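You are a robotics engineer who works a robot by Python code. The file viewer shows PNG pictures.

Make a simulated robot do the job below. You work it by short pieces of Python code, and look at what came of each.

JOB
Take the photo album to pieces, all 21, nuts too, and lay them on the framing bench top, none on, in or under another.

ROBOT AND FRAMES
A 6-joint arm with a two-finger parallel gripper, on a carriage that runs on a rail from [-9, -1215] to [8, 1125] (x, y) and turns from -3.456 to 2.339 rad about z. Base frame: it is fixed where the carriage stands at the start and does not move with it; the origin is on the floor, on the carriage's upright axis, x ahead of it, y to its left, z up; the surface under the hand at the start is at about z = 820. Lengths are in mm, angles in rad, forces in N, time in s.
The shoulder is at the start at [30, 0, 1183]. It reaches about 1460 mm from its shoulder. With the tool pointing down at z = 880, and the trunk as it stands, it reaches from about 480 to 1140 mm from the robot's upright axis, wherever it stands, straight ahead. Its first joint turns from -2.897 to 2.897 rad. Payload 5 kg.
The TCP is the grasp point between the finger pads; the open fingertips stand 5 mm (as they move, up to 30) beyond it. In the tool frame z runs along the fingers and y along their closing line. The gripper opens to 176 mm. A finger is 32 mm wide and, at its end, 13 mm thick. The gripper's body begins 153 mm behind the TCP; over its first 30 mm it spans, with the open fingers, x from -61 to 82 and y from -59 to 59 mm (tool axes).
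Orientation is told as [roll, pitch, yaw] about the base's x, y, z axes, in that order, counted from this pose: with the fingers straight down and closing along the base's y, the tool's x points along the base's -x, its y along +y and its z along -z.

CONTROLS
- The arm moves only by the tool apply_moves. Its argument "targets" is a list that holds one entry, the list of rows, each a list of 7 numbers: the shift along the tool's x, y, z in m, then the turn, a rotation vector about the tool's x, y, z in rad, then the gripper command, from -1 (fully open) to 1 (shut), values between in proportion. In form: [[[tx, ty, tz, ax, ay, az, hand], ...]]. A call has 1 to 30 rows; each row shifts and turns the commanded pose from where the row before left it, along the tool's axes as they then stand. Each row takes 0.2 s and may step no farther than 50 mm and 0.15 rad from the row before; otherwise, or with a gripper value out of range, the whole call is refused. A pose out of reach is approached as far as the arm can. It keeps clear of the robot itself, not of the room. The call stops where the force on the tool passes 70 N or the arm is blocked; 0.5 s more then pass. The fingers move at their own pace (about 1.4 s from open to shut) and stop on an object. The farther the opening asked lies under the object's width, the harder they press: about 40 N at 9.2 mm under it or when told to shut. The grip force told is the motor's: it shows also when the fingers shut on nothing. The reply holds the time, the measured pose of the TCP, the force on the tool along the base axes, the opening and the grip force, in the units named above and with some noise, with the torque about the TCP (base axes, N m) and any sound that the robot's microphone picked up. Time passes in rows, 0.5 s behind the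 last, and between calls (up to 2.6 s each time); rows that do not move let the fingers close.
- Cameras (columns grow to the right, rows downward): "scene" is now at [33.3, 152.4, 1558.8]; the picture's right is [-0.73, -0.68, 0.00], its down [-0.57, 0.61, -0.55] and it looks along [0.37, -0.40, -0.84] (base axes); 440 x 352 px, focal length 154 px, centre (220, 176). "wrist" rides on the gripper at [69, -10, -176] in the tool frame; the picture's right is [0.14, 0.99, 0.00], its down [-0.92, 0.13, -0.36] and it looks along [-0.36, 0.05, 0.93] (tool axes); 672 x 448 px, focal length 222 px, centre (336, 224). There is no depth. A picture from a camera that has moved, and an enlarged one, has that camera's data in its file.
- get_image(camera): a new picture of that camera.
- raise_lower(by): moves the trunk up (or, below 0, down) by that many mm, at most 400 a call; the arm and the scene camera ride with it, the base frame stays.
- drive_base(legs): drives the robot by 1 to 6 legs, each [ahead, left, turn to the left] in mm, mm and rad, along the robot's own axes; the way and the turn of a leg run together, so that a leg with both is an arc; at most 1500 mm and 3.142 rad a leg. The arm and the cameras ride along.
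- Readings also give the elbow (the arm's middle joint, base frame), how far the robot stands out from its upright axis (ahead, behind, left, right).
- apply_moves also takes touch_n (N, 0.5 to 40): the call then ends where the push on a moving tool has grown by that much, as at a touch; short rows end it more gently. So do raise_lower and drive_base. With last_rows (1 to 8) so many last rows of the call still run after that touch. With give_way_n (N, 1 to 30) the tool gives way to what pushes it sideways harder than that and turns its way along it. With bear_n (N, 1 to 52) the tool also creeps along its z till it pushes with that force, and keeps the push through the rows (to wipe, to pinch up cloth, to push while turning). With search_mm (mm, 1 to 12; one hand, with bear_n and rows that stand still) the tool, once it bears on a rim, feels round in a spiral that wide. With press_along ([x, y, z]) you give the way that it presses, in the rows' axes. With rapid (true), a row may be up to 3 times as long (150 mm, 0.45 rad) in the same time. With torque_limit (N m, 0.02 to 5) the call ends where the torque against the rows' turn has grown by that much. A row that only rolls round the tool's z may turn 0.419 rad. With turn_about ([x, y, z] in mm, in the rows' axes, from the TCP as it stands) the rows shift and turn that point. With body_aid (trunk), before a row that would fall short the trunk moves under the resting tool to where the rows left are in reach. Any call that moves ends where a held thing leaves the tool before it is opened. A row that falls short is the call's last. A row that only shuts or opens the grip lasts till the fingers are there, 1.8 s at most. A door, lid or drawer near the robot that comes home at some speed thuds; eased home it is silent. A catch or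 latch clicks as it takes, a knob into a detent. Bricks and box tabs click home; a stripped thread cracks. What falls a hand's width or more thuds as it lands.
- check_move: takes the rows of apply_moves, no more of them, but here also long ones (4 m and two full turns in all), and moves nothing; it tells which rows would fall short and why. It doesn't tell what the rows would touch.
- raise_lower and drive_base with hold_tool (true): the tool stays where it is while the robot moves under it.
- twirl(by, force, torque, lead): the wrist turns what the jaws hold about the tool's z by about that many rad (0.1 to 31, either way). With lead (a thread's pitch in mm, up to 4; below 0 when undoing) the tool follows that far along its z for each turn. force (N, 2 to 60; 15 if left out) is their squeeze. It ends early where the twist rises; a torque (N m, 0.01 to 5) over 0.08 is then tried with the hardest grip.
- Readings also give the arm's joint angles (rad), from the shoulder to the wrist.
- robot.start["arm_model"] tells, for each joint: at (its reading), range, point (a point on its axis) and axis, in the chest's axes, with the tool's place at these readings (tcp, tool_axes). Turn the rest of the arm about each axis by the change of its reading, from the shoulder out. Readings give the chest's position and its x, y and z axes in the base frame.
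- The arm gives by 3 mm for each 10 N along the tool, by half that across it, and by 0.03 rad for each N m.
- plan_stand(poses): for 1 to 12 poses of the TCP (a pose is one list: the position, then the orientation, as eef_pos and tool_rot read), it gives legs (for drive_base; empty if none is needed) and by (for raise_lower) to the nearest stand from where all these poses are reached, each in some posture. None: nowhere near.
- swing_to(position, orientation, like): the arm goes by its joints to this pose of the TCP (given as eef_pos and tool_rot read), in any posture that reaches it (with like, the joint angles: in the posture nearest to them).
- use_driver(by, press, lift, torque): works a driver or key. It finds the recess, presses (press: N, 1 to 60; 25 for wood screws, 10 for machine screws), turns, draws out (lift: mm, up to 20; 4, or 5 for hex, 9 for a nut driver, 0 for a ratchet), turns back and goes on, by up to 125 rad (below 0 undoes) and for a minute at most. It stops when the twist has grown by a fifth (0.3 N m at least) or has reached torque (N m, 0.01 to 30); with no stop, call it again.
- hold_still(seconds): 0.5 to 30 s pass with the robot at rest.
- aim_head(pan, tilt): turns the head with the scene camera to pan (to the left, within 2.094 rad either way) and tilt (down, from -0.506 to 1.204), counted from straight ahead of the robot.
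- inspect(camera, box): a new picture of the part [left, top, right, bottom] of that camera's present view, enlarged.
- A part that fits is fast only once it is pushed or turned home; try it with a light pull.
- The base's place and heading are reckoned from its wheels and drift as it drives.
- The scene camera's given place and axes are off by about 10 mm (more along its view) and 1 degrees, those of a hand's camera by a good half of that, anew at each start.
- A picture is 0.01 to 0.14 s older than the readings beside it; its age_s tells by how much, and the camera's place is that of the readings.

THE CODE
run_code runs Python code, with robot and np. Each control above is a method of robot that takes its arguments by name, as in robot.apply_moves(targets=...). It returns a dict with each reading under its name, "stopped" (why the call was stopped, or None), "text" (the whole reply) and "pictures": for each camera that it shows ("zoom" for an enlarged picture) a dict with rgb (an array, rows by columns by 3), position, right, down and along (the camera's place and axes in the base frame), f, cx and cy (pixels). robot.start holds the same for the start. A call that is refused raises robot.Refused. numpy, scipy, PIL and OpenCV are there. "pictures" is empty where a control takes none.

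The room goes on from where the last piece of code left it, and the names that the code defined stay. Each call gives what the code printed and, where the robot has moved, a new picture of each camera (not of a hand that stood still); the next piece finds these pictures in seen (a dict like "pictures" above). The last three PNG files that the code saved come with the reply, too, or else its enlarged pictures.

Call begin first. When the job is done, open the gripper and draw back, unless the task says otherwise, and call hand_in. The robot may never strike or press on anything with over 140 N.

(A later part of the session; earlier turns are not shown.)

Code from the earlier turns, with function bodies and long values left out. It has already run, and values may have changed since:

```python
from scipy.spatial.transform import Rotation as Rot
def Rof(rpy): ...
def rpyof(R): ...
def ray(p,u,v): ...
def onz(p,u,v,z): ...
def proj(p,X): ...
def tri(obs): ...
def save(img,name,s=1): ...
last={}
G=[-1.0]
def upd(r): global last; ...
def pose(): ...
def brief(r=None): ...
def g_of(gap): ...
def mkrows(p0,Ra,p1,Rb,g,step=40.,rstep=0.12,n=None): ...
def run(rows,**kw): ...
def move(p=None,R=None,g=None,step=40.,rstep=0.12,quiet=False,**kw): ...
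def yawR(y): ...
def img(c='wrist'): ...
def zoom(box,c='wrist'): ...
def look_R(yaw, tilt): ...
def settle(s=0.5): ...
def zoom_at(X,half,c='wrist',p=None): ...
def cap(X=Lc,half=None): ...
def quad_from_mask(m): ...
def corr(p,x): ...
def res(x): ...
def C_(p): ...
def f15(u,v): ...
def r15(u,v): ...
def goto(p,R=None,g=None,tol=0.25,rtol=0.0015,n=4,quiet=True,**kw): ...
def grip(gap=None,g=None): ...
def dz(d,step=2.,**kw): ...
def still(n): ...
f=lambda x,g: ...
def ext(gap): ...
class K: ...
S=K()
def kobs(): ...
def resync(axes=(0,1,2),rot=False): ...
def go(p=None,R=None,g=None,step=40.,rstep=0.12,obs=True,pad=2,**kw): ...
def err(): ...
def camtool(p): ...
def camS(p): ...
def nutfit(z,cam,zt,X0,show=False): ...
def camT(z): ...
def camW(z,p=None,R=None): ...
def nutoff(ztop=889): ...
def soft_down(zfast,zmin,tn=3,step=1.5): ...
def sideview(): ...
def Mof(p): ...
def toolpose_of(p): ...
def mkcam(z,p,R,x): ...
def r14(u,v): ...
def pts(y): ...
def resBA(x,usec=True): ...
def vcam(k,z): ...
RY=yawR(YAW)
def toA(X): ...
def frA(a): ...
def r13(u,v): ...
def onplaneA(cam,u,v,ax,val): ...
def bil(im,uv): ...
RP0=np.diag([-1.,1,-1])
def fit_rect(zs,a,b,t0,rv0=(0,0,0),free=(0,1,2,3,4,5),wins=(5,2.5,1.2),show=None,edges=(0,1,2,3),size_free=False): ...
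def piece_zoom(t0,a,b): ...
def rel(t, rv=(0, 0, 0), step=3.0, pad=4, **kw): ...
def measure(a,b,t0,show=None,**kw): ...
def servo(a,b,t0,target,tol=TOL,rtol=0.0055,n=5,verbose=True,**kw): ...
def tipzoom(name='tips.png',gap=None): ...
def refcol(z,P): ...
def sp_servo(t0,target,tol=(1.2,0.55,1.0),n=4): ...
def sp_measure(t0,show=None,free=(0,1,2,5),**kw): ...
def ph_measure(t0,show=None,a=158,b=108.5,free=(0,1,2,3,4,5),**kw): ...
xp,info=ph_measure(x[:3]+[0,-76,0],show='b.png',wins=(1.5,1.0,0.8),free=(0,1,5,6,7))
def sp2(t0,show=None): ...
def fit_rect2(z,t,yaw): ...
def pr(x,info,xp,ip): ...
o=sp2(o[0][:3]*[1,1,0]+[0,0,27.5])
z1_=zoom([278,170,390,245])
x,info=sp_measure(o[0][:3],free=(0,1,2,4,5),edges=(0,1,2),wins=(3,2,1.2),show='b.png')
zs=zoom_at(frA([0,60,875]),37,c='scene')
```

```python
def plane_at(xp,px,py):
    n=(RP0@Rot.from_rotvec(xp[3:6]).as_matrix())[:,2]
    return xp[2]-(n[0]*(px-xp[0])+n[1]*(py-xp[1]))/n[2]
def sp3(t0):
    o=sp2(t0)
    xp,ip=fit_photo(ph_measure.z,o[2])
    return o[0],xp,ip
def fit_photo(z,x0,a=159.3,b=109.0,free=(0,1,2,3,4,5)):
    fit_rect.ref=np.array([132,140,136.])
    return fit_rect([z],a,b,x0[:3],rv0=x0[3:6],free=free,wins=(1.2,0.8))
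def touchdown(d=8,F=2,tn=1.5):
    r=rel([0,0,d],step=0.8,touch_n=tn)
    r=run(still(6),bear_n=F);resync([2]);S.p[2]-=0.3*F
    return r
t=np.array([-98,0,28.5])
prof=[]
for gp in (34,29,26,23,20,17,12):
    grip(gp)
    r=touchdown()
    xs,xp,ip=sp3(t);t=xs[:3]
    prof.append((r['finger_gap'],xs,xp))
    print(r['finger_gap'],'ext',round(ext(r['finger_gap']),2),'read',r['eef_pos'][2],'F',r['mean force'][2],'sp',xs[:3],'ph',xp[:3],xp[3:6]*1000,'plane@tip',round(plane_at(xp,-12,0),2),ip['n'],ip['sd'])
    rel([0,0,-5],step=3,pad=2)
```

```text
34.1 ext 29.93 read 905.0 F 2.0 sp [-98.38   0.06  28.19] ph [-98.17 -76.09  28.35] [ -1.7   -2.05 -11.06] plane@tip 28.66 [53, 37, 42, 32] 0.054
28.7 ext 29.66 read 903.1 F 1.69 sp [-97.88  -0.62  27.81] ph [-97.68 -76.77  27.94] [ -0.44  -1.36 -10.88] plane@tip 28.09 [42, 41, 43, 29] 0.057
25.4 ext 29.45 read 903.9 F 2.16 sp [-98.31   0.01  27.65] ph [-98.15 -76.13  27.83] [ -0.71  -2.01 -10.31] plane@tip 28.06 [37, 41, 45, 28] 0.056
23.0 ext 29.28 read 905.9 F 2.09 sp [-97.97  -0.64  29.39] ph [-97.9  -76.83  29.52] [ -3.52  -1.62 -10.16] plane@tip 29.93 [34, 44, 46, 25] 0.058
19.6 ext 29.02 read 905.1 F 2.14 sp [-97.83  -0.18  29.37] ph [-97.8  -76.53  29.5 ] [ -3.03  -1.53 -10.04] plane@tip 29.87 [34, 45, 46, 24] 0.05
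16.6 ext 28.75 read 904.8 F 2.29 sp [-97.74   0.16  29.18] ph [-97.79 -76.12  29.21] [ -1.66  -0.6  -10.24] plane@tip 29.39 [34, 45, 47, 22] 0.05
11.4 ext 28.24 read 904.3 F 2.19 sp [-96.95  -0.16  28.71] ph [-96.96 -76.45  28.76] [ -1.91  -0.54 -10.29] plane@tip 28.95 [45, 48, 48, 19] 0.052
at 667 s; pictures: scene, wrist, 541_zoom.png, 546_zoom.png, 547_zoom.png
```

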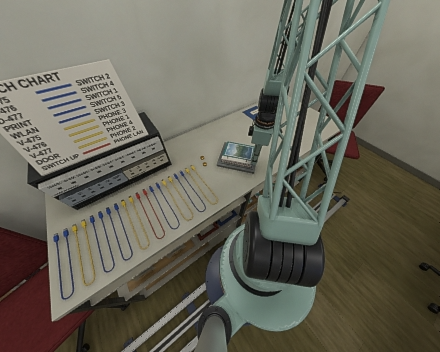

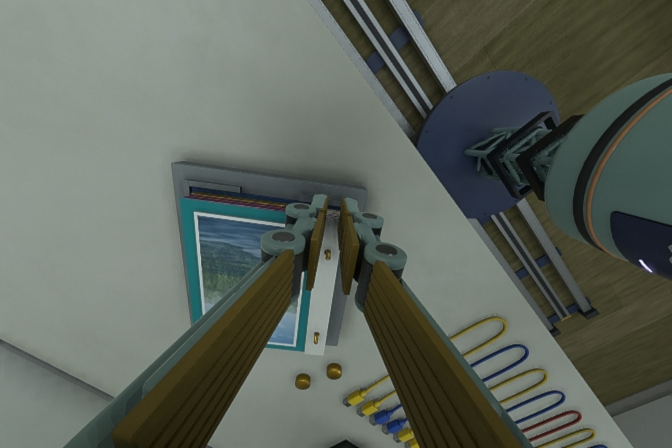

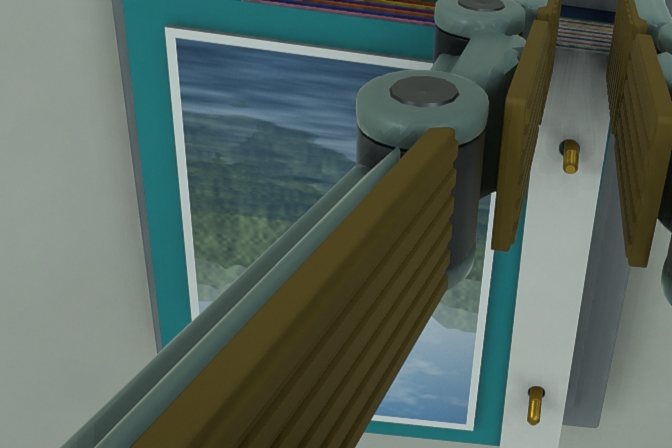

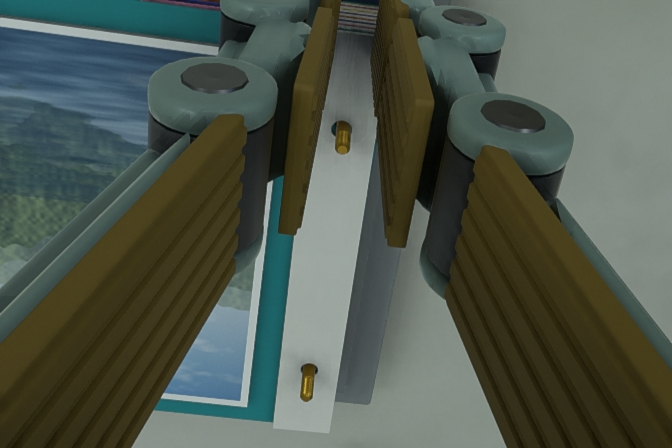

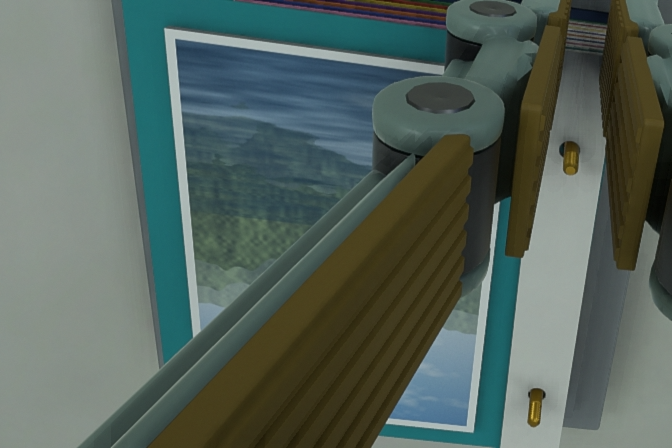

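```python
grip(27)
xs,xp,ip=sp3(t+[0,0,5]);print(xs[:3],xs[5]*1000,xp[:3])
e=xs[:3]-[-96.5,0,0];rel([e[0],e[1],0],(0,0,-xs[5] if abs(xs[5])>0.0055 else 0))
xs,xp,ip=sp3(xs[:3]-[e[0],e[1],0]);print(xs[:3],xs[5]*1000,xp[:3])
r=touchdown(10,F=6)
xs,xp,ip=sp3(xs[:3]*[1,1,0]+[0,0,27.7]);print(xs[:3],xs[5]*1000,xp[:3],xs[2]-ext(r['finger_gap']));brief()
G[0]=g_of(21.5);r=run(still(5),bear_n=6);brief()
xs,xp,ip=sp3(xs[:3]);print(xs[:3],xs[5]*1000,xp[:3],xs[2]-ext(r['finger_gap']))
save(zoom([278,170,390,245])['rgb'],'a.png',1.3)
```

```text
[-97.12  -0.2   33.52] 5.527249320572043 [-97.09 -76.53  33.7 ]
[-96.6   -1.15  33.55] -3.1696797421494174 [-95.88 -77.45  33.65]
[-96.76  -1.13  27.67] -2.4307822807376946 [-96.12 -77.53  27.74] -1.8902227698766616
t 672.6 pos [400.1, -348.0, 903.2] rot [0.0, -0.004, 0.701] F [-0.3, -0.2, 5.5] T [-0.03, -0.09, 0.04] gap 27.0 gf 0.0 stop None 
t 674.0 pos [400.4, -348.7, 902.8] rot [-0.006, -0.005, 0.703] F [-0.4, -1.4, 5.7] T [-0.03, -0.1, 0.01] gap 23.7 gf 7.8 stop None 
[-96.86  -0.49  27.95] -1.8947276386815375 [-96.18 -76.81  27.94] -1.3844088086023412
at 674 s; pictures: scene, wrist, a.png
```

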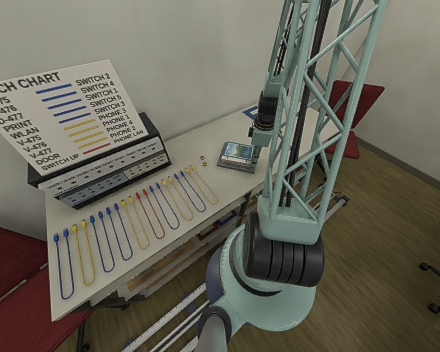

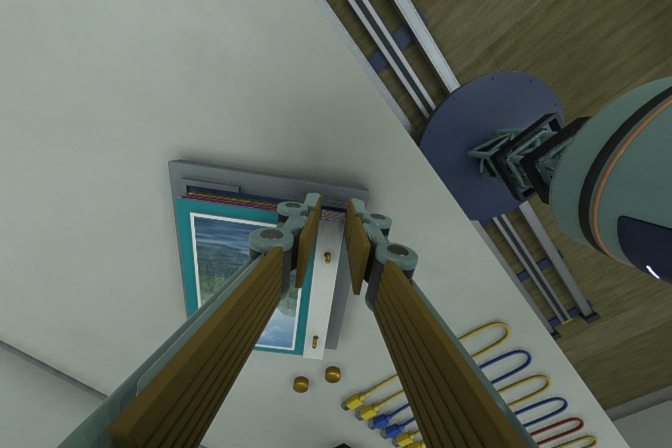

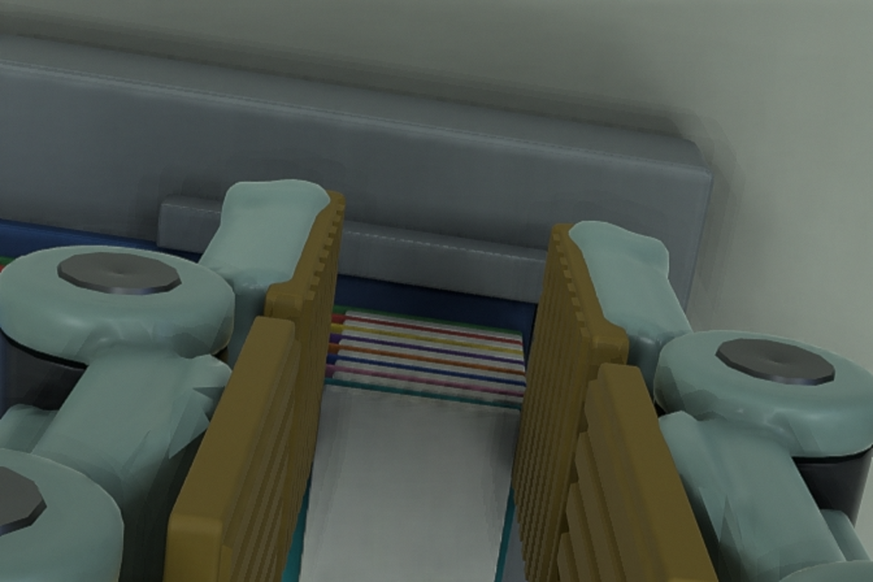

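```python
resync([2]);S.p[2]-=1.8
r=rel([0,0,-6],step=1.0);brief()
x,info=sp_measure(xs[:3],free=(0,1,2,4,5),edges=(0,1,2),wins=(3,2,1.2),show='b.png');print(x[:3],x[3:6]*1000,info)
zs=zoom_at(frA([0,60,875]),37,c='scene');save(zs['rgb'],'c.png',2)
```

```text
t 676.1 pos [401.2, -346.6, 906.7] rot [0.0, -0.002, 0.701] F [0.4, -0.1, 0.7] T [-0.01, -0.02, 0.0] gap 23.7 gf 7.5 stop None 
[-96.57  -0.51  28.  ] [ 0.    3.37 -1.78] {'n': [59, 60, 12, 0], 'tot': 132, 'sd': 0.049}
at 676 s; pictures: scene, wrist, b.png, c.png
```

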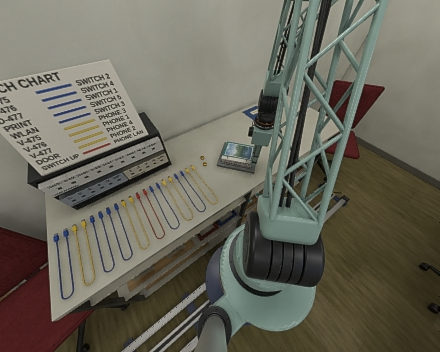

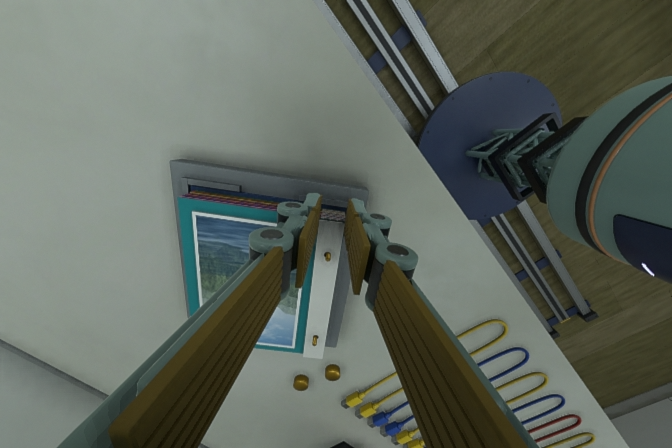

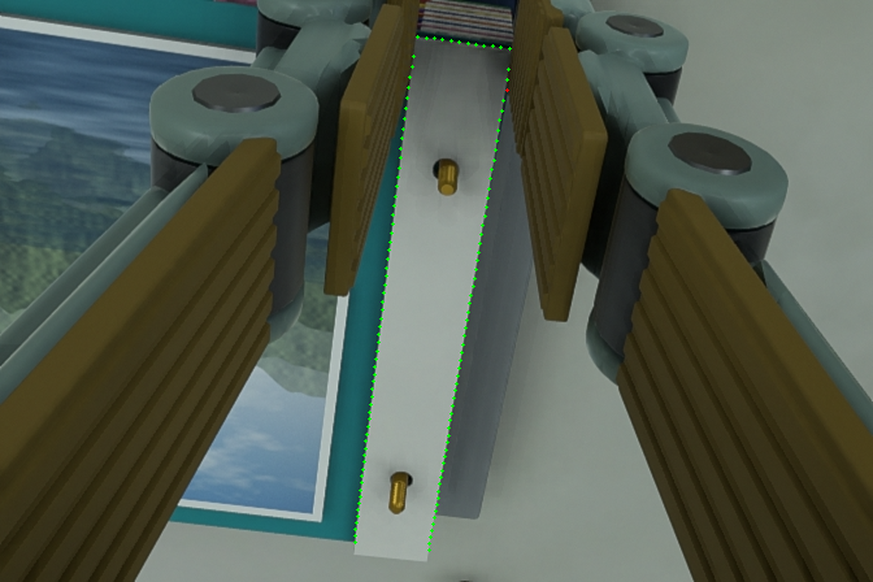

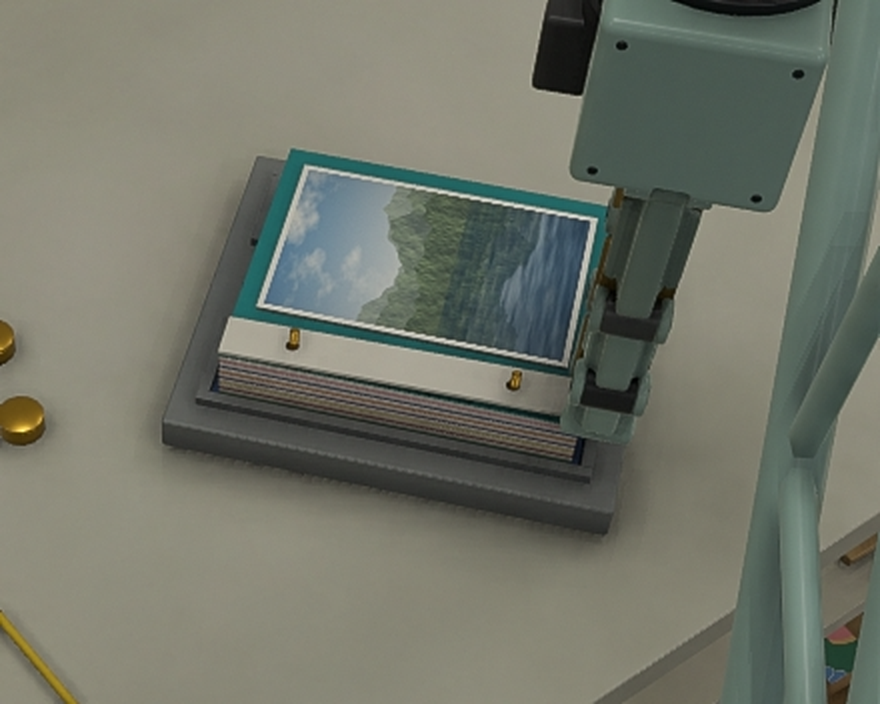

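```python
def sp_held(t,show=None):
    x,info=sp_measure(t,free=(0,1,2,4,5),edges=(0,1,2),wins=(3,2,1.2),show=show);print('   held',x[:3],x[3:6]*1000,info['n'],info['sd'],'gap',last['finger_gap'],last['finger_force']);return x,info
for k in range(3):
    r=rel([0,0,-6],step=1.0)
    x,info=sp_held(x[:3])
    if abs(x[2]-28)>2.5 or last['finger_force']<4: break
settle(3);x,info=sp_held(x[:3])
zs=zoom_at(frA([0,60,875]),37,c='scene');save(zs['rgb'],'c.png',2)
```

```text
held [-96.25  -0.68  28.06] [ 0.   10.49 -3.73] [58, 59, 12, 0] 0.061 gap 23.7 8.2
   held [-96.26  -0.84  28.29] [ 0.   13.53 -5.63] [58, 58, 12, 0] 0.074 gap 23.7 7.5
   held [-96.28  -0.84  28.41] [ 0.   16.15 -5.41] [58, 60, 12, 0] 0.087 gap 23.7 7.8
   held [-96.31  -0.84  28.41] [ 0.   14.84 -5.52] [58, 58, 12, 0] 0.081 gap 23.7 7.9
at 686 s; pictures: scene, wrist, c.png
```

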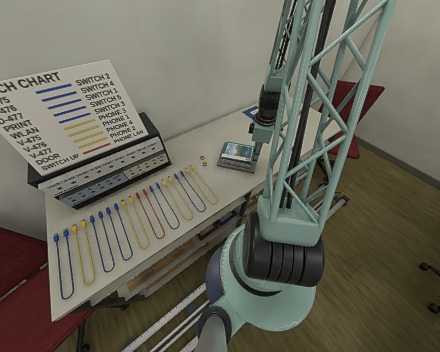

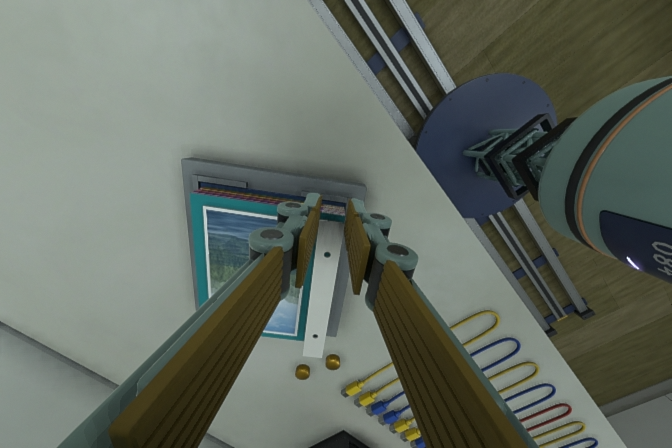

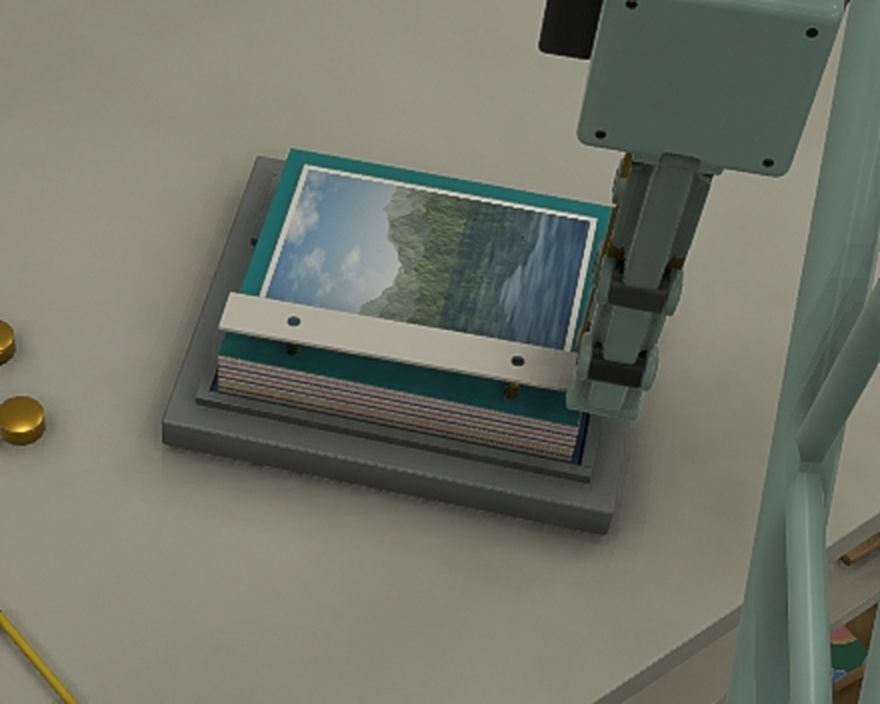

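```python
resync()
def smooth(p,R=None,vmax=22.,rmax=0.06,pad=2):
    # eased straight move
    p=np.array(p,float);R=S.R if R is None else R
    d=p-S.p;rv=Rot.from_matrix(S.R.T@R).as_rotvec()
    n=int(max(2,np.ceil(max(np.linalg.norm(d)/vmax,np.linalg.norm(rv)/rmax)*1.35)))
    w=np.minimum(1,np.minimum(np.arange(1,n+1),np.arange(n,0,-1))/max(1,n*0.25));w/=w.sum()
    rows=[];Rc=S.R.copy()
    for k in w:
        rows.append([*map(float,Rc.T@d*k/1000),*map(float,rv*k),float(G[0])]);Rc=Rc@Rot.from_rotvec(rv*k).as_matrix()
    r=run(rows+still(pad))
    if r['stopped']:
        print('STOPPED',r['stopped']);resync(rot=True);raise RuntimeError(r['text'])
    S.p=p;S.R=R;S.vp=S.vp+0.3;S.vr+=1e-6;kobs()
    if 'sound' in r['text'].lower(): print(r['text'])
    return r
SPY=[-478+46*k for k in range(9)]
smooth(S.p+[0,0,15])
smooth([716,SPY[0],930],yawR(0),vmax=28)
x,info=sp_held(x[:3])
smooth([716,SPY[0],860],pad=3);print(err());x,info=sp_held(x[:3])
r=go([S.p[0],S.p[1],842],step=1.0,touch_n=2);brief();x,info=sp_held(x[:3])
grip(31);brief()
go(S.p+[0,0,10],step=5);go(S.p+[0,0,80])
```

```text
held [-97.45  -0.72  30.44] [ 0.   14.44 -5.06] [31, 50, 10, 0] 0.054 gap 23.7 7.8
(array([-0.89, -0.3 ,  0.05]), array([-1.25,  0.82,  0.  ]))
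   held [-96.73  -0.74  29.51] [ 0.   17.41 -4.93] [59, 59, 11, 0] 0.048 gap 23.7 7.4
t 695.5 pos [715.8, -478.5, 848.6] rot [0.0, 0.002, 0.0] F [0.4, 0.0, 0.0] T [-0.02, 0.02, 0.02] gap 23.7 gf 7.8 stop stopped in row 14: the force on the tool changed by as much as was asked; the commanded pose now lies on the row's line, as far along as the tool got 
   held [-97.5   -0.69  29.48] [ 0.    7.03 -4.48] [60, 59, 12, 0] 0.084 gap 23.7 7.8
t 696.5 pos [715.8, -478.6, 848.9] rot [0.0, 0.002, 0.0] F [-0.2, -0.3, 2.1] T [0.02, 0.02, 0.0] gap 30.8 gf 0.0 stop None
at 698 s; pictures: scene, wrist, 583_zoom.png, 585_zoom.png, 587_zoom.png
```

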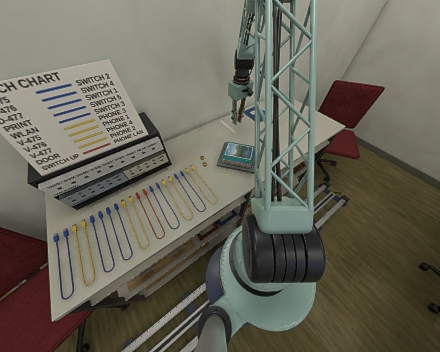

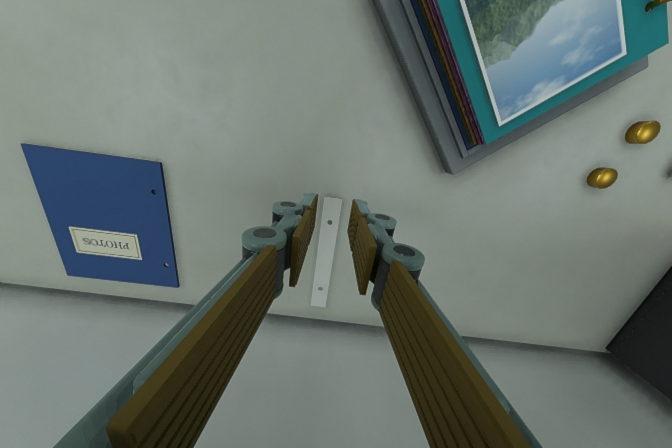

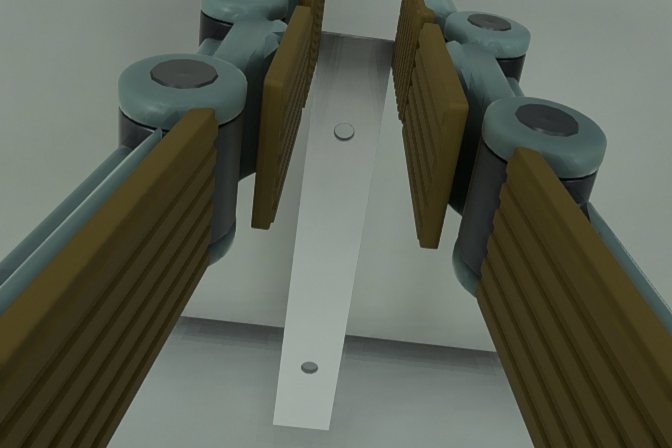

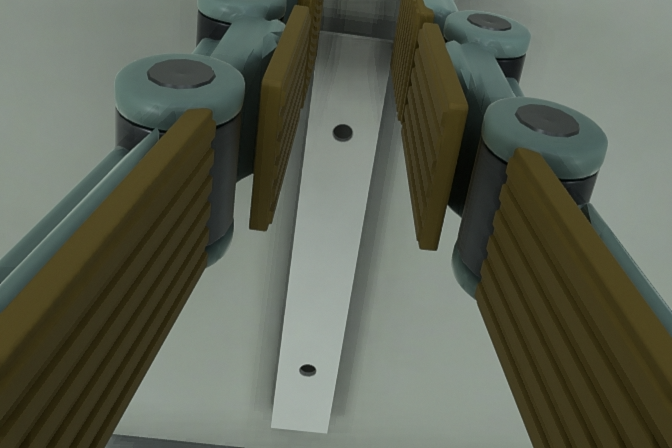

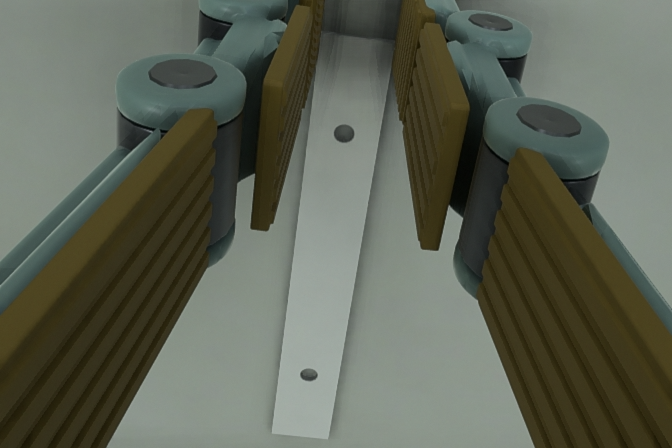

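```python
go([640,-420,950],yawR(0.3),g=g_of(166))
go(frA([0,3,950]),RY);go(frA([0,3,900]),pad=4)
PA,PB=179.4,155.72
def pg_measure(t0,show=None,**kw):
    t0=np.asarray(t0,float);z=piece_zoom(t0,PA,PB)
    fit_rect.ref=refcol(z,[t0+[dx,68,0] for dx in (80,30,0,-30,-80)]+[t0+[dx,-72,0] for dx in (60,30,0,-30)])
    x,info=fit_rect([z],PA,PB,t0,show=show,**kw);pg_measure.z=z
    return x,info
x,info=pg_measure([0,0,25.5],show='a.png',free=(0,1,2,3,4,5,6),wins=(4,2.5,1.2));print(x[:3],x[3:6]*1000,x[6],info,fit_rect.ref);brief()
```

```text
[-1.25  0.02 24.89] [ 0.46  1.41 -2.83] 179.78770224962858 {'n': [58, 60, 54, 60], 'tot': 238, 'sd': 0.073} [23.7  83.65 86.76]
t 702.4 pos [516.2, -337.6, 898.2] rot [-0.002, 0.001, 0.684] F [-0.3, -0.9, -0.2] T [0.0, -0.02, 0.01] gap 165.7 gf 0.1 stop None
at 702 s; pictures: scene, wrist, a.png
```

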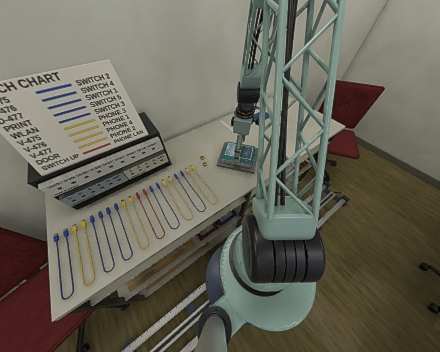

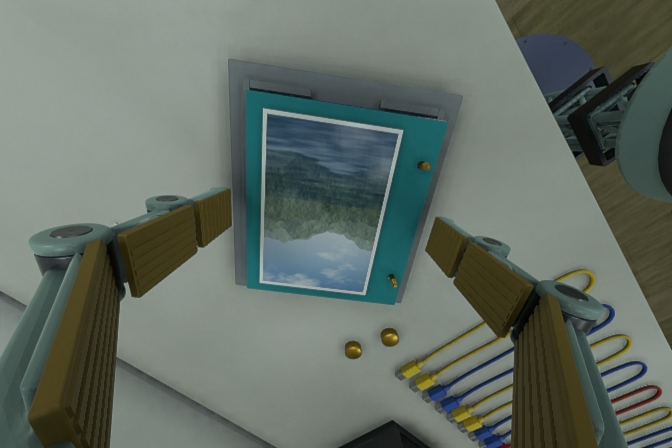

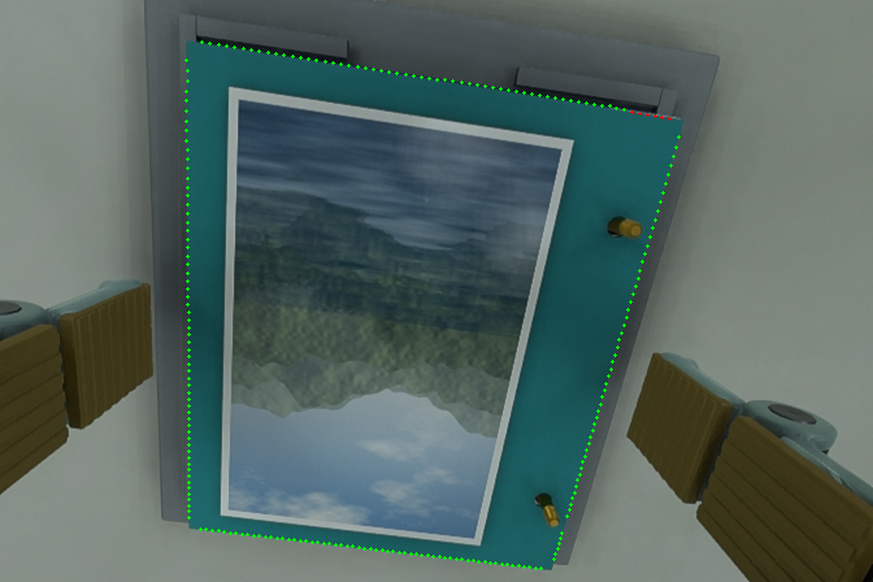

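```python
def pg_servo(t0,target,tol=(1.5,0.55,0.5),rtol=0.0055,n=5):
    t=np.array(t0,float);target=np.array(target,float);tol=np.array(tol)
    for i in range(n+1):
        x,info=pg_measure(t,free=(0,1,2,3,4,5,6),wins=(4,2.5,1.2))
        e=x[:3]-target;rv=RP0@x[3:6]
        print('   pg',x[:3],x[3:6]*1000,round(x[6],2),info['n'],info['sd'])
        if min(info['n'][:2])<25 or min(info['n'][2:])<20 or np.linalg.norm(x[:3]-t)>7 or abs(rv).max()>0.04 or abs(x[6]-179.6)>1.2: raise RuntimeError('bad fit %s %s'%(x,info))
        rt=np.array([rtol,0.008,rtol])
        if (np.all(abs(e)<tol) and np.all(abs(rv)<rt)): return x,True
        if i==n: return x,False
        rvv=np.where(abs(rv)>rt,rv,0);ee=np.where(abs(e)>tol*0.8,e,0)
        rel(ee,rvv);t=x[:3]-ee
def pg_held(t):
    x,info=pg_measure(t,free=(0,1,2,3,4,5,6),wins=(3,2,1.2));print('   held',x[:3],x[3:6]*1000,info['n'],'gap',last['finger_gap'],last['finger_force'],'F',last['force']);return x
print(ext(156))
grip(163)
x,ok=pg_servo(x[:3],[0,-0.3,15],tol=(1.5,0.7,1.5))
x,ok=pg_servo(x[:3],[0,-0.3,10.0])
if ok:
    grip(152.5);settle();brief();x=pg_held(x[:3])
    if abs(last['finger_gap']-156)<1 and last['finger_force']>7:
        rel([0,0,-6],step=1.0);x=pg_held(x[:3])
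def sceneshot(name='c.png',z=875):
    zs=zoom_at(frA([0,40,z]),37,c='scene');save(zs['rgb'],name,2);return zs
sceneshot()
```

```text
13.262613795570815
   pg [-1.32 -0.02 25.01] [ 0.56  1.78 -2.85] 179.8 [58, 60, 52, 60] 0.064
   pg [-1.33  0.07 15.7 ] [ 0.28  1.91 -2.97] 179.73 [58, 60, 56, 60] 0.077
   pg [-1.33  0.09 15.71] [ 0.01  1.74 -2.99] 179.72 [57, 60, 56, 60] 0.064
   pg [0.93 0.71 9.76] [-0.19  1.77 -3.29] 179.6 [56, 60, 54, 60] 0.069
   pg [ 0.7  -0.21  9.75] [-0.35  1.74 -3.36] 179.58 [56, 60, 54, 60] 0.07
t 708.8 pos [517.9, -335.7, 884.2] rot [-0.002, 0.001, 0.684] F [0.5, 0.1, 0.5] T [-0.02, -0.01, -0.03] gap 155.9 gf 10.2 stop None 
   held [ 0.71 -0.2   9.67] [-2.62  1.56 -3.4 ] [55, 60, 54, 60] gap 155.9 10.2 F [0.5, 0.1, 0.5]
   held [ 0.75 -0.24  9.73] [-2.46  1.42 -3.36] [59, 60, 46, 60] gap 155.9 10.2 F [-0.4, 0.3, -0.8]
at 711 s; pictures: scene, wrist, c.png
```

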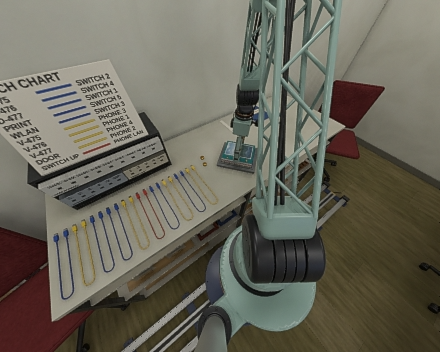

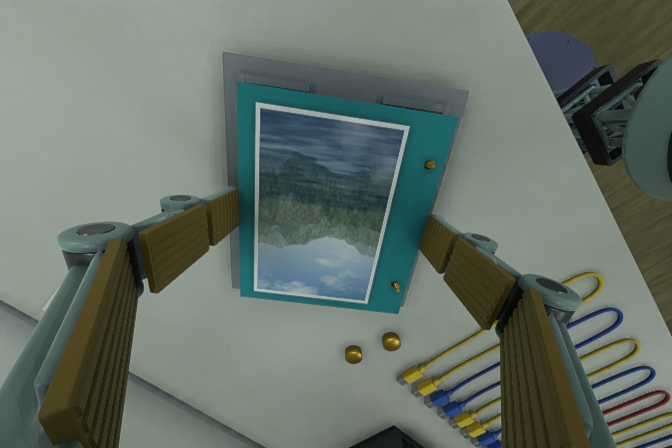

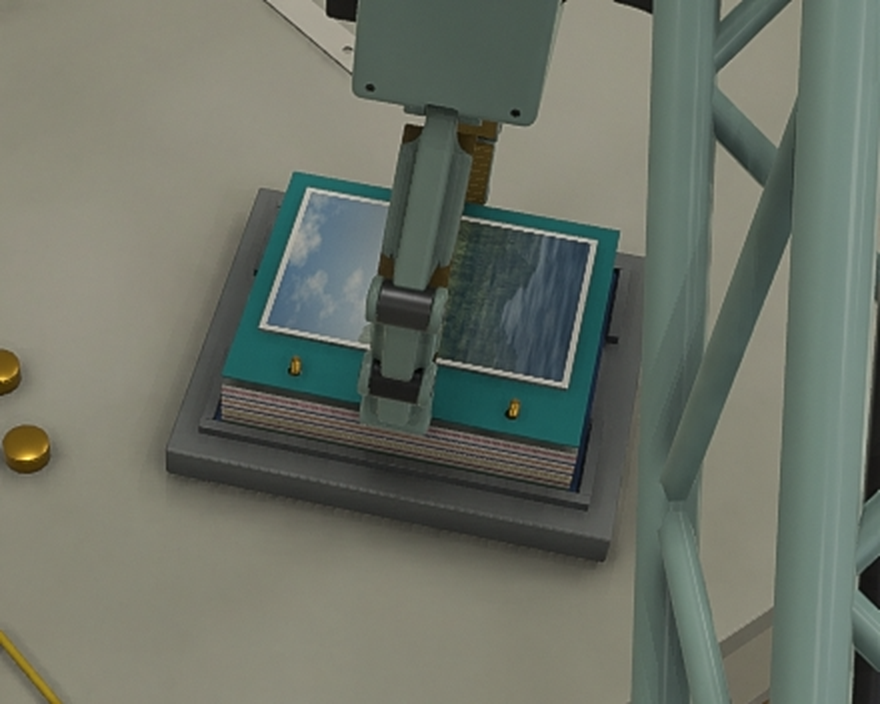

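```python
r=rel([0,0,-24],step=2.0,touch_n=4);x=pg_held(x[:3]);sceneshot()
resync()
smooth(S.p+[0,0,25])
smooth([600,-620,940],yawR(0),vmax=28)
def drive(dy):
    r=upd(robot.drive_base(legs=[[0,dy,0]]));settle();resync(rot=True)
    print('base',last['robot x, y, heading'],r['stopped']);return r
drive(-270);brief()
x=pg_held(x[:3])
smooth([602,-1100,930],yawR(0),vmax=28);brief()
```

```text
held [ 0.61 -0.24  9.83] [-2.55  1.13 -3.17] [59, 59, 60, 60] gap 155.9 10.2 F [-0.2, -0.9, 0.4]
base [-1.2, -269.0, 0.009] None
t 721.1 pos [599.9, -888.2, 939.5] rot [0.004, 0.001, 0.003] F [0.1, 0.7, 0.5] T [0.01, -0.02, -0.03] gap 155.9 gf 10.2 stop None 
   held [ 0.5  -0.48  9.9 ] [ 5.89 -0.3  -2.59] [60, 60, 60, 58] gap 155.9 10.2 F [0.1, 0.7, 0.5]
t 724.0 pos [603.1, -1100.7, 930.4] rot [0.001, 0.002, 0.005] F [-1.1, 0.2, 0.3] T [-0.01, -0.02, -0.02] gap 155.9 gf 10.3 stop None
at 724 s; pictures: scene, wrist, c.png
```

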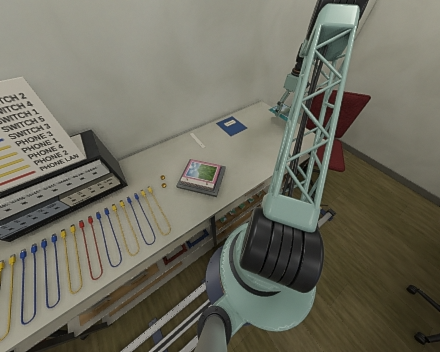

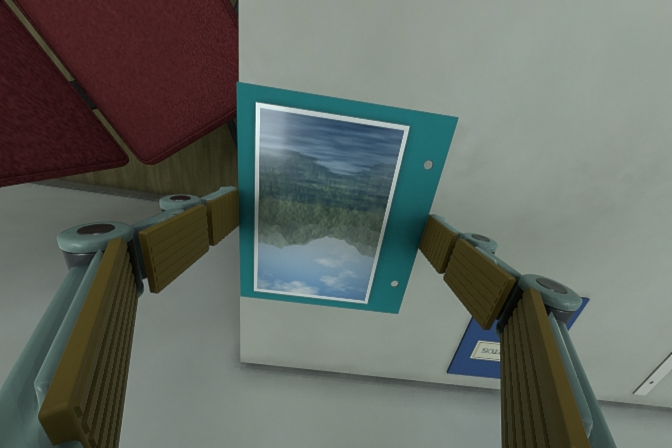

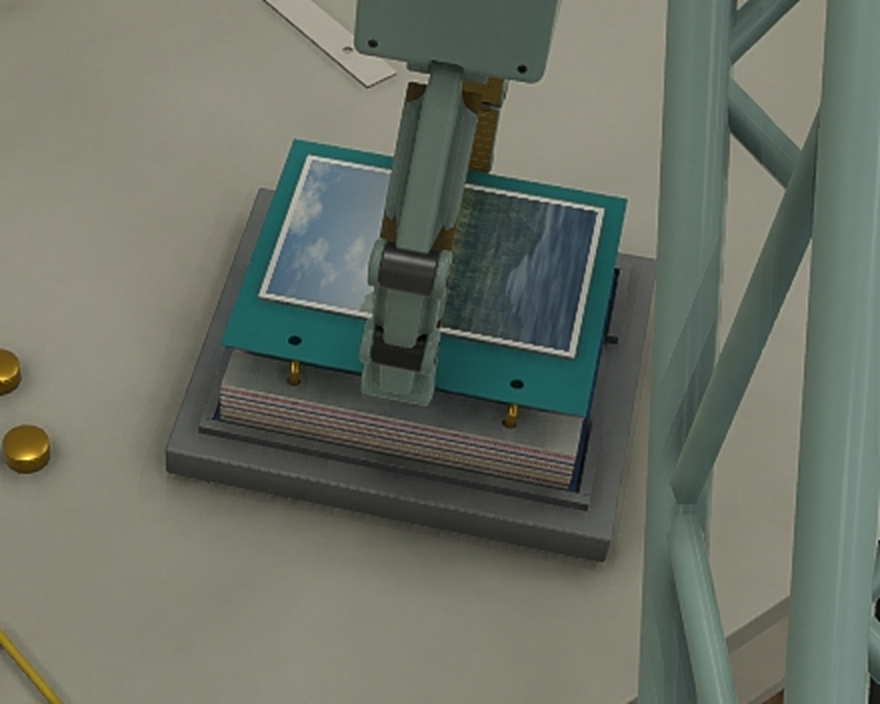

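```python
w=camW(seen['wrist'])
for n,uv in dict(e1=(238,0),e2=(238,70),e3=(240,300),e4=(241,361),cov=(447,372),cov2=(589,298)).items(): print(n,onz(w,*uv,820))
print(robot.check_move(targets=[mkrows(S.p,S.R,[602,-1130,831],yawR(0),G[0],n=4)])['text'])
```

```text
e1 [  429.97 -1217.83   820.  ]
e2 [  487.24 -1218.7    820.  ]
e3 [  787.93 -1220.25   820.  ]
e4 [  920.45 -1220.13   820.  ]
cov [ 896.16 -856.19  820.  ]
cov2 [ 708.71 -694.19  820.  ]
every row is in reach
at 724 s; pictures: scene, wrist
```

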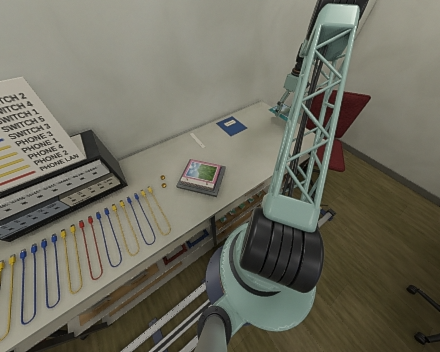

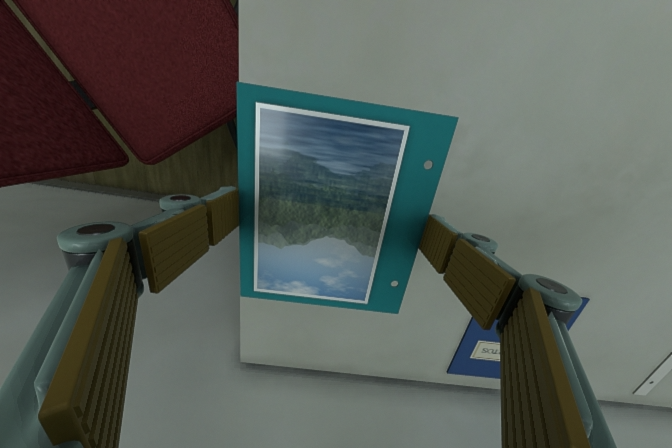

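```python
def pg_place(xy,x):
    smooth([xy[0],xy[1],max(S.p[2],900)],yawR(0),vmax=28)
    smooth([xy[0],xy[1],846],pad=3);print(err());x=pg_held(x[:3])
    r=go([S.p[0],S.p[1],826],step=1.0,touch_n=2);brief()
    if not r['stopped'] or abs(r['eef_pos'][2]-832.7)>3: raise RuntimeError('odd touch')
    grip(162);x=pg_held(x[:3]+[0,0,1.5])
    go(S.p+[0,0,10],step=5);go(S.p+[0,0,90])
    return img()
w=pg_place((602,-1124),x);save(w['rgb'],'a.png')
go([600,-800,950],yawR(0.2))
drive(270);brief()
```

```text
(array([ 0.25,  0.44, -0.79]), array([-1.51, -1.57, -0.72]))
   held [ 0.53 -0.28  9.85] [-1.66  1.55 -3.  ] [60, 60, 60, 60] gap 155.9 10.0 F [-0.3, -0.3, -0.7]
t 730.3 pos [602.5, -1124.1, 833.0] rot [-0.001, -0.004, -0.003] F [0.0, 0.1, 0.1] T [0.07, -0.01, 0.04] gap 155.9 gf 10.4 stop stopped in row 15: the force on the tool changed by as much as was asked; the commanded pose now lies on the row's line, as far along as the tool got 
   held [ 1.07 -0.85 12.63] [ 0.08  5.32 -2.2 ] [60, 60, 60, 60] gap 162.4 0.0 F [-0.9, 0.0, -1.4]
base [-1.0, 1.6, 0.003] None
t 738.6 pos [604.5, -527.2, 949.9] rot [0.001, 0.005, 0.202] F [-0.2, -0.1, -0.1] T [0.01, 0.01, 0.05] gap 162.4 gf 0.1 stop None
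at 739 s; pictures: scene, wrist, a.png
```

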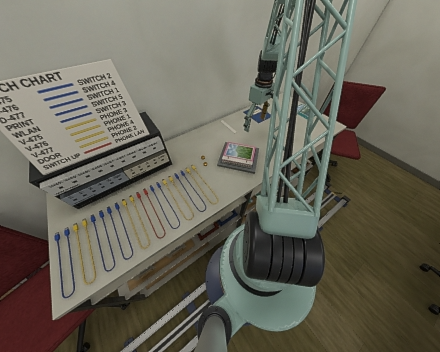

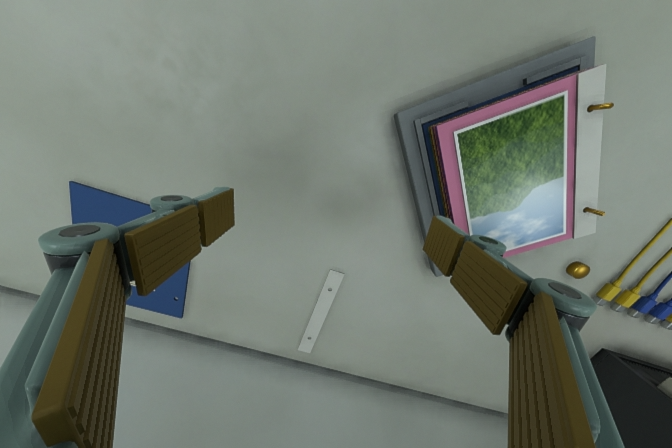

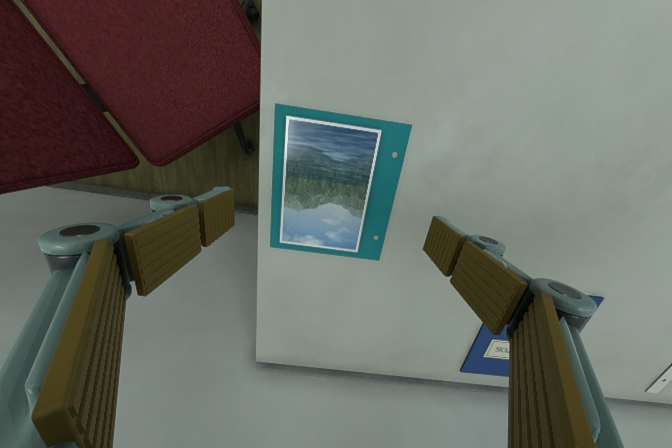

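```python
def photo_search(z,t,yaw):
    best=None
    for dx in (0,-1.7,1.7):
        for dy in (0,-1.5,1.5,-3,3):
            try: xp,ip=fit_photo(z,np.r_[t+[dx,dy,0],0,0,yaw],free=(0,1,2,5))
            except Exception as e: continue
            sc=sum(ip['n'])+min(ip['n'])
            if best is None or sc>best[0]: best=(sc,xp,ip)
            if min(ip['n'])>=22 and sum(ip['n'])>135: return xp,ip
    return best[1],best[2]
def sp4(t0,w0=4):
    t0=np.array(t0,float)
    x,info=sp_measure(t0,free=(0,1,5),edges=(0,1,2),wins=(w0,2,1.2))
    z=piece_zoom(x[:3]+[0,-76,0],162,112);sp4.z=z
    xp,ip=photo_search(z,x[:3]+[-0.3,-76.2,0],x[5])
    t=x[:3].copy();t[2]=xp[2];t[0]-=(xp[2]-x[2])*0.37
    x,info=fit_rect2(sp_measure.z,t,x[5])
    print('   sp',x[:3],round(x[5]*1000,1),info['n'],info['sd'],'| ph',xp[:3],round(xp[5]*1000,1),ip['n'],ip['sd'])
    if min(info['n'][:2])<35 or info['n'][2]<6 or min(ip['n'])<12 or np.linalg.norm(x[:3]-t0)>8: raise RuntimeError('bad strip fit')
    return x,xp
def sp_align(t0,zt,n=4,ytol=0.6,xt=-96.5,yt=0.):
    t=np.array(t0,float)
    for i in range(n+1):
        x,xp=sp4(t)
        xtar=min(xt,x[0]-(xp[0]+79.65+17.5))   # keep the finger 1.5 mm off the photo
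        e=x[:3]-[xtar,yt,zt];tol=np.array([0.8,ytol,1.3])
        if np.all(abs(e)<tol) and abs(x[5])<0.0058: return x,xp,True
        if i==n: return x,xp,False
        ee=np.where(abs(e)>tol*0.8,e,0);rel(ee,(0,0,-x[5] if abs(x[5])>0.0055 else 0));t=x[:3]-ee
def sp_pick(top,approach=True):
    if approach:
        go(frA([-96.5,69,945]),RY,g=g_of(33));go(frA([-96.5,69,top+42]),pad=4)
        x,xp,ok=sp_align([-96.5,0,42],32.5,n=1)
    else:
        x=np.array([-96.5,0,33.])
    grip(27.3)
    x,xp,ok=sp_align(x[:3],32.5)
    r=touchdown(10,F=6)
    x,xp=sp4(x[:3]*[1,1,0]+[0,0,27.7]);dep=x[2]-ext(r['finger_gap']);print('   depth',round(dep,2),'read z',r['eef_pos'][2]-top)
    if dep>-1.2:
        rel([0,0,-6]);print('not down');return None
    G[0]=g_of(21.5);r=run(still(5),bear_n=6);brief()
    resync([2]);S.p[2]-=1.8
    if abs(r['finger_gap']-23.8)>0.7 or r['finger_force']<5:
        rel([0,0,-6],step=1);print('no grip');return None
    rel([0,0,-6],step=1.0);x,info=sp_held(x[:3])
    if abs(x[2]-28)>2 or last['finger_force']<4: print('did not follow');return None
    return x
def sp_lift(x,top):
    n=int(np.ceil((898-(top+2))/7))
    for k in range(n):
        rel([0,0,-7],step=1.2);x,info=sp_held(x[:3])
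        if abs(x[2]-28)>3 or last['finger_force']<4 or abs(x[4])>0.05: print('slipping');return None
    return x
def sp_place(x,y):
    resync()
    smooth([S.p[0],S.p[1],940])
    smooth([716,y,930],yawR(0),vmax=28)
    smooth([716,y,859],pad=3);print(err(),last['finger_gap'],last['finger_force'])
    if last['finger_force']<4: raise RuntimeError('strip lost')
    r=go([S.p[0],S.p[1],842],step=1.0,touch_n=2);brief()
    if not r['stopped'] or abs(r['eef_pos'][2]-848.8)>2.5: raise RuntimeError('odd touch')
    grip(30)
    go(S.p+[0,0,10],step=5);go(S.p+[0,0,85])
    return img()
TOP=lambda k:877.0-3.9*k
xs=sp_pick(TOP(1))
if xs is not None: xs=sp_lift(xs,TOP(1))
sceneshot()
```

```text
sp [-96.52  -1.46  42.28] -5.4 [60, 60, 12, 0] 0.066 | ph [-97.28 -77.35  42.28] -6.9 [47, 38, 40, 30] 0.087
   sp [-97.26  -0.1   33.02] -5.2 [60, 60, 12, 0] 0.063 | ph [-98.09 -76.04  33.02] -6.8 [51, 39, 41, 31] 0.089
   sp [-97.26  -0.19  33.04] -5.3 [58, 60, 11, 0] 0.062 | ph [-98.09 -76.07  33.04] -7.1 [39, 42, 43, 28] 0.077
   sp [-98.18  -0.53  28.01] -4.7 [59, 60, 12, 0] 0.072 | ph [-99.06 -76.42  28.01] -6.9 [38, 41, 42, 28] 0.076
   depth -1.53 read z 26.0
t 749.5 pos [399.9, -347.4, 898.9] rot [-0.005, -0.003, 0.691] F [-0.2, 0.2, 4.9] T [-0.03, -0.08, 0.02] gap 24.1 gf 7.8 stop None 
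   held [-97.99   0.52  28.41] [0.   9.23 9.56] [60, 60, 12, 0] 0.037 gap 24.1 7.8
   held [-97.92   0.53  28.67] [ 0.   14.14  9.69] [59, 60, 12, 0] 0.05 gap 24.1 8.1
   held [-97.95   0.46  29.05] [ 0.   18.13  8.91] [59, 60, 12, 0] 0.056 gap 24.1 7.6
   held [-98.05   0.45  29.24] [ 0.   20.41  9.  ] [59, 60, 11, 0] 0.064 gap 24.1 7.6
   held [-98.07   0.46  29.34] [ 0.   21.72  9.11] [59, 59, 11, 0] 0.054 gap 24.1 7.3
at 760 s; pictures: scene, wrist, c.png
```

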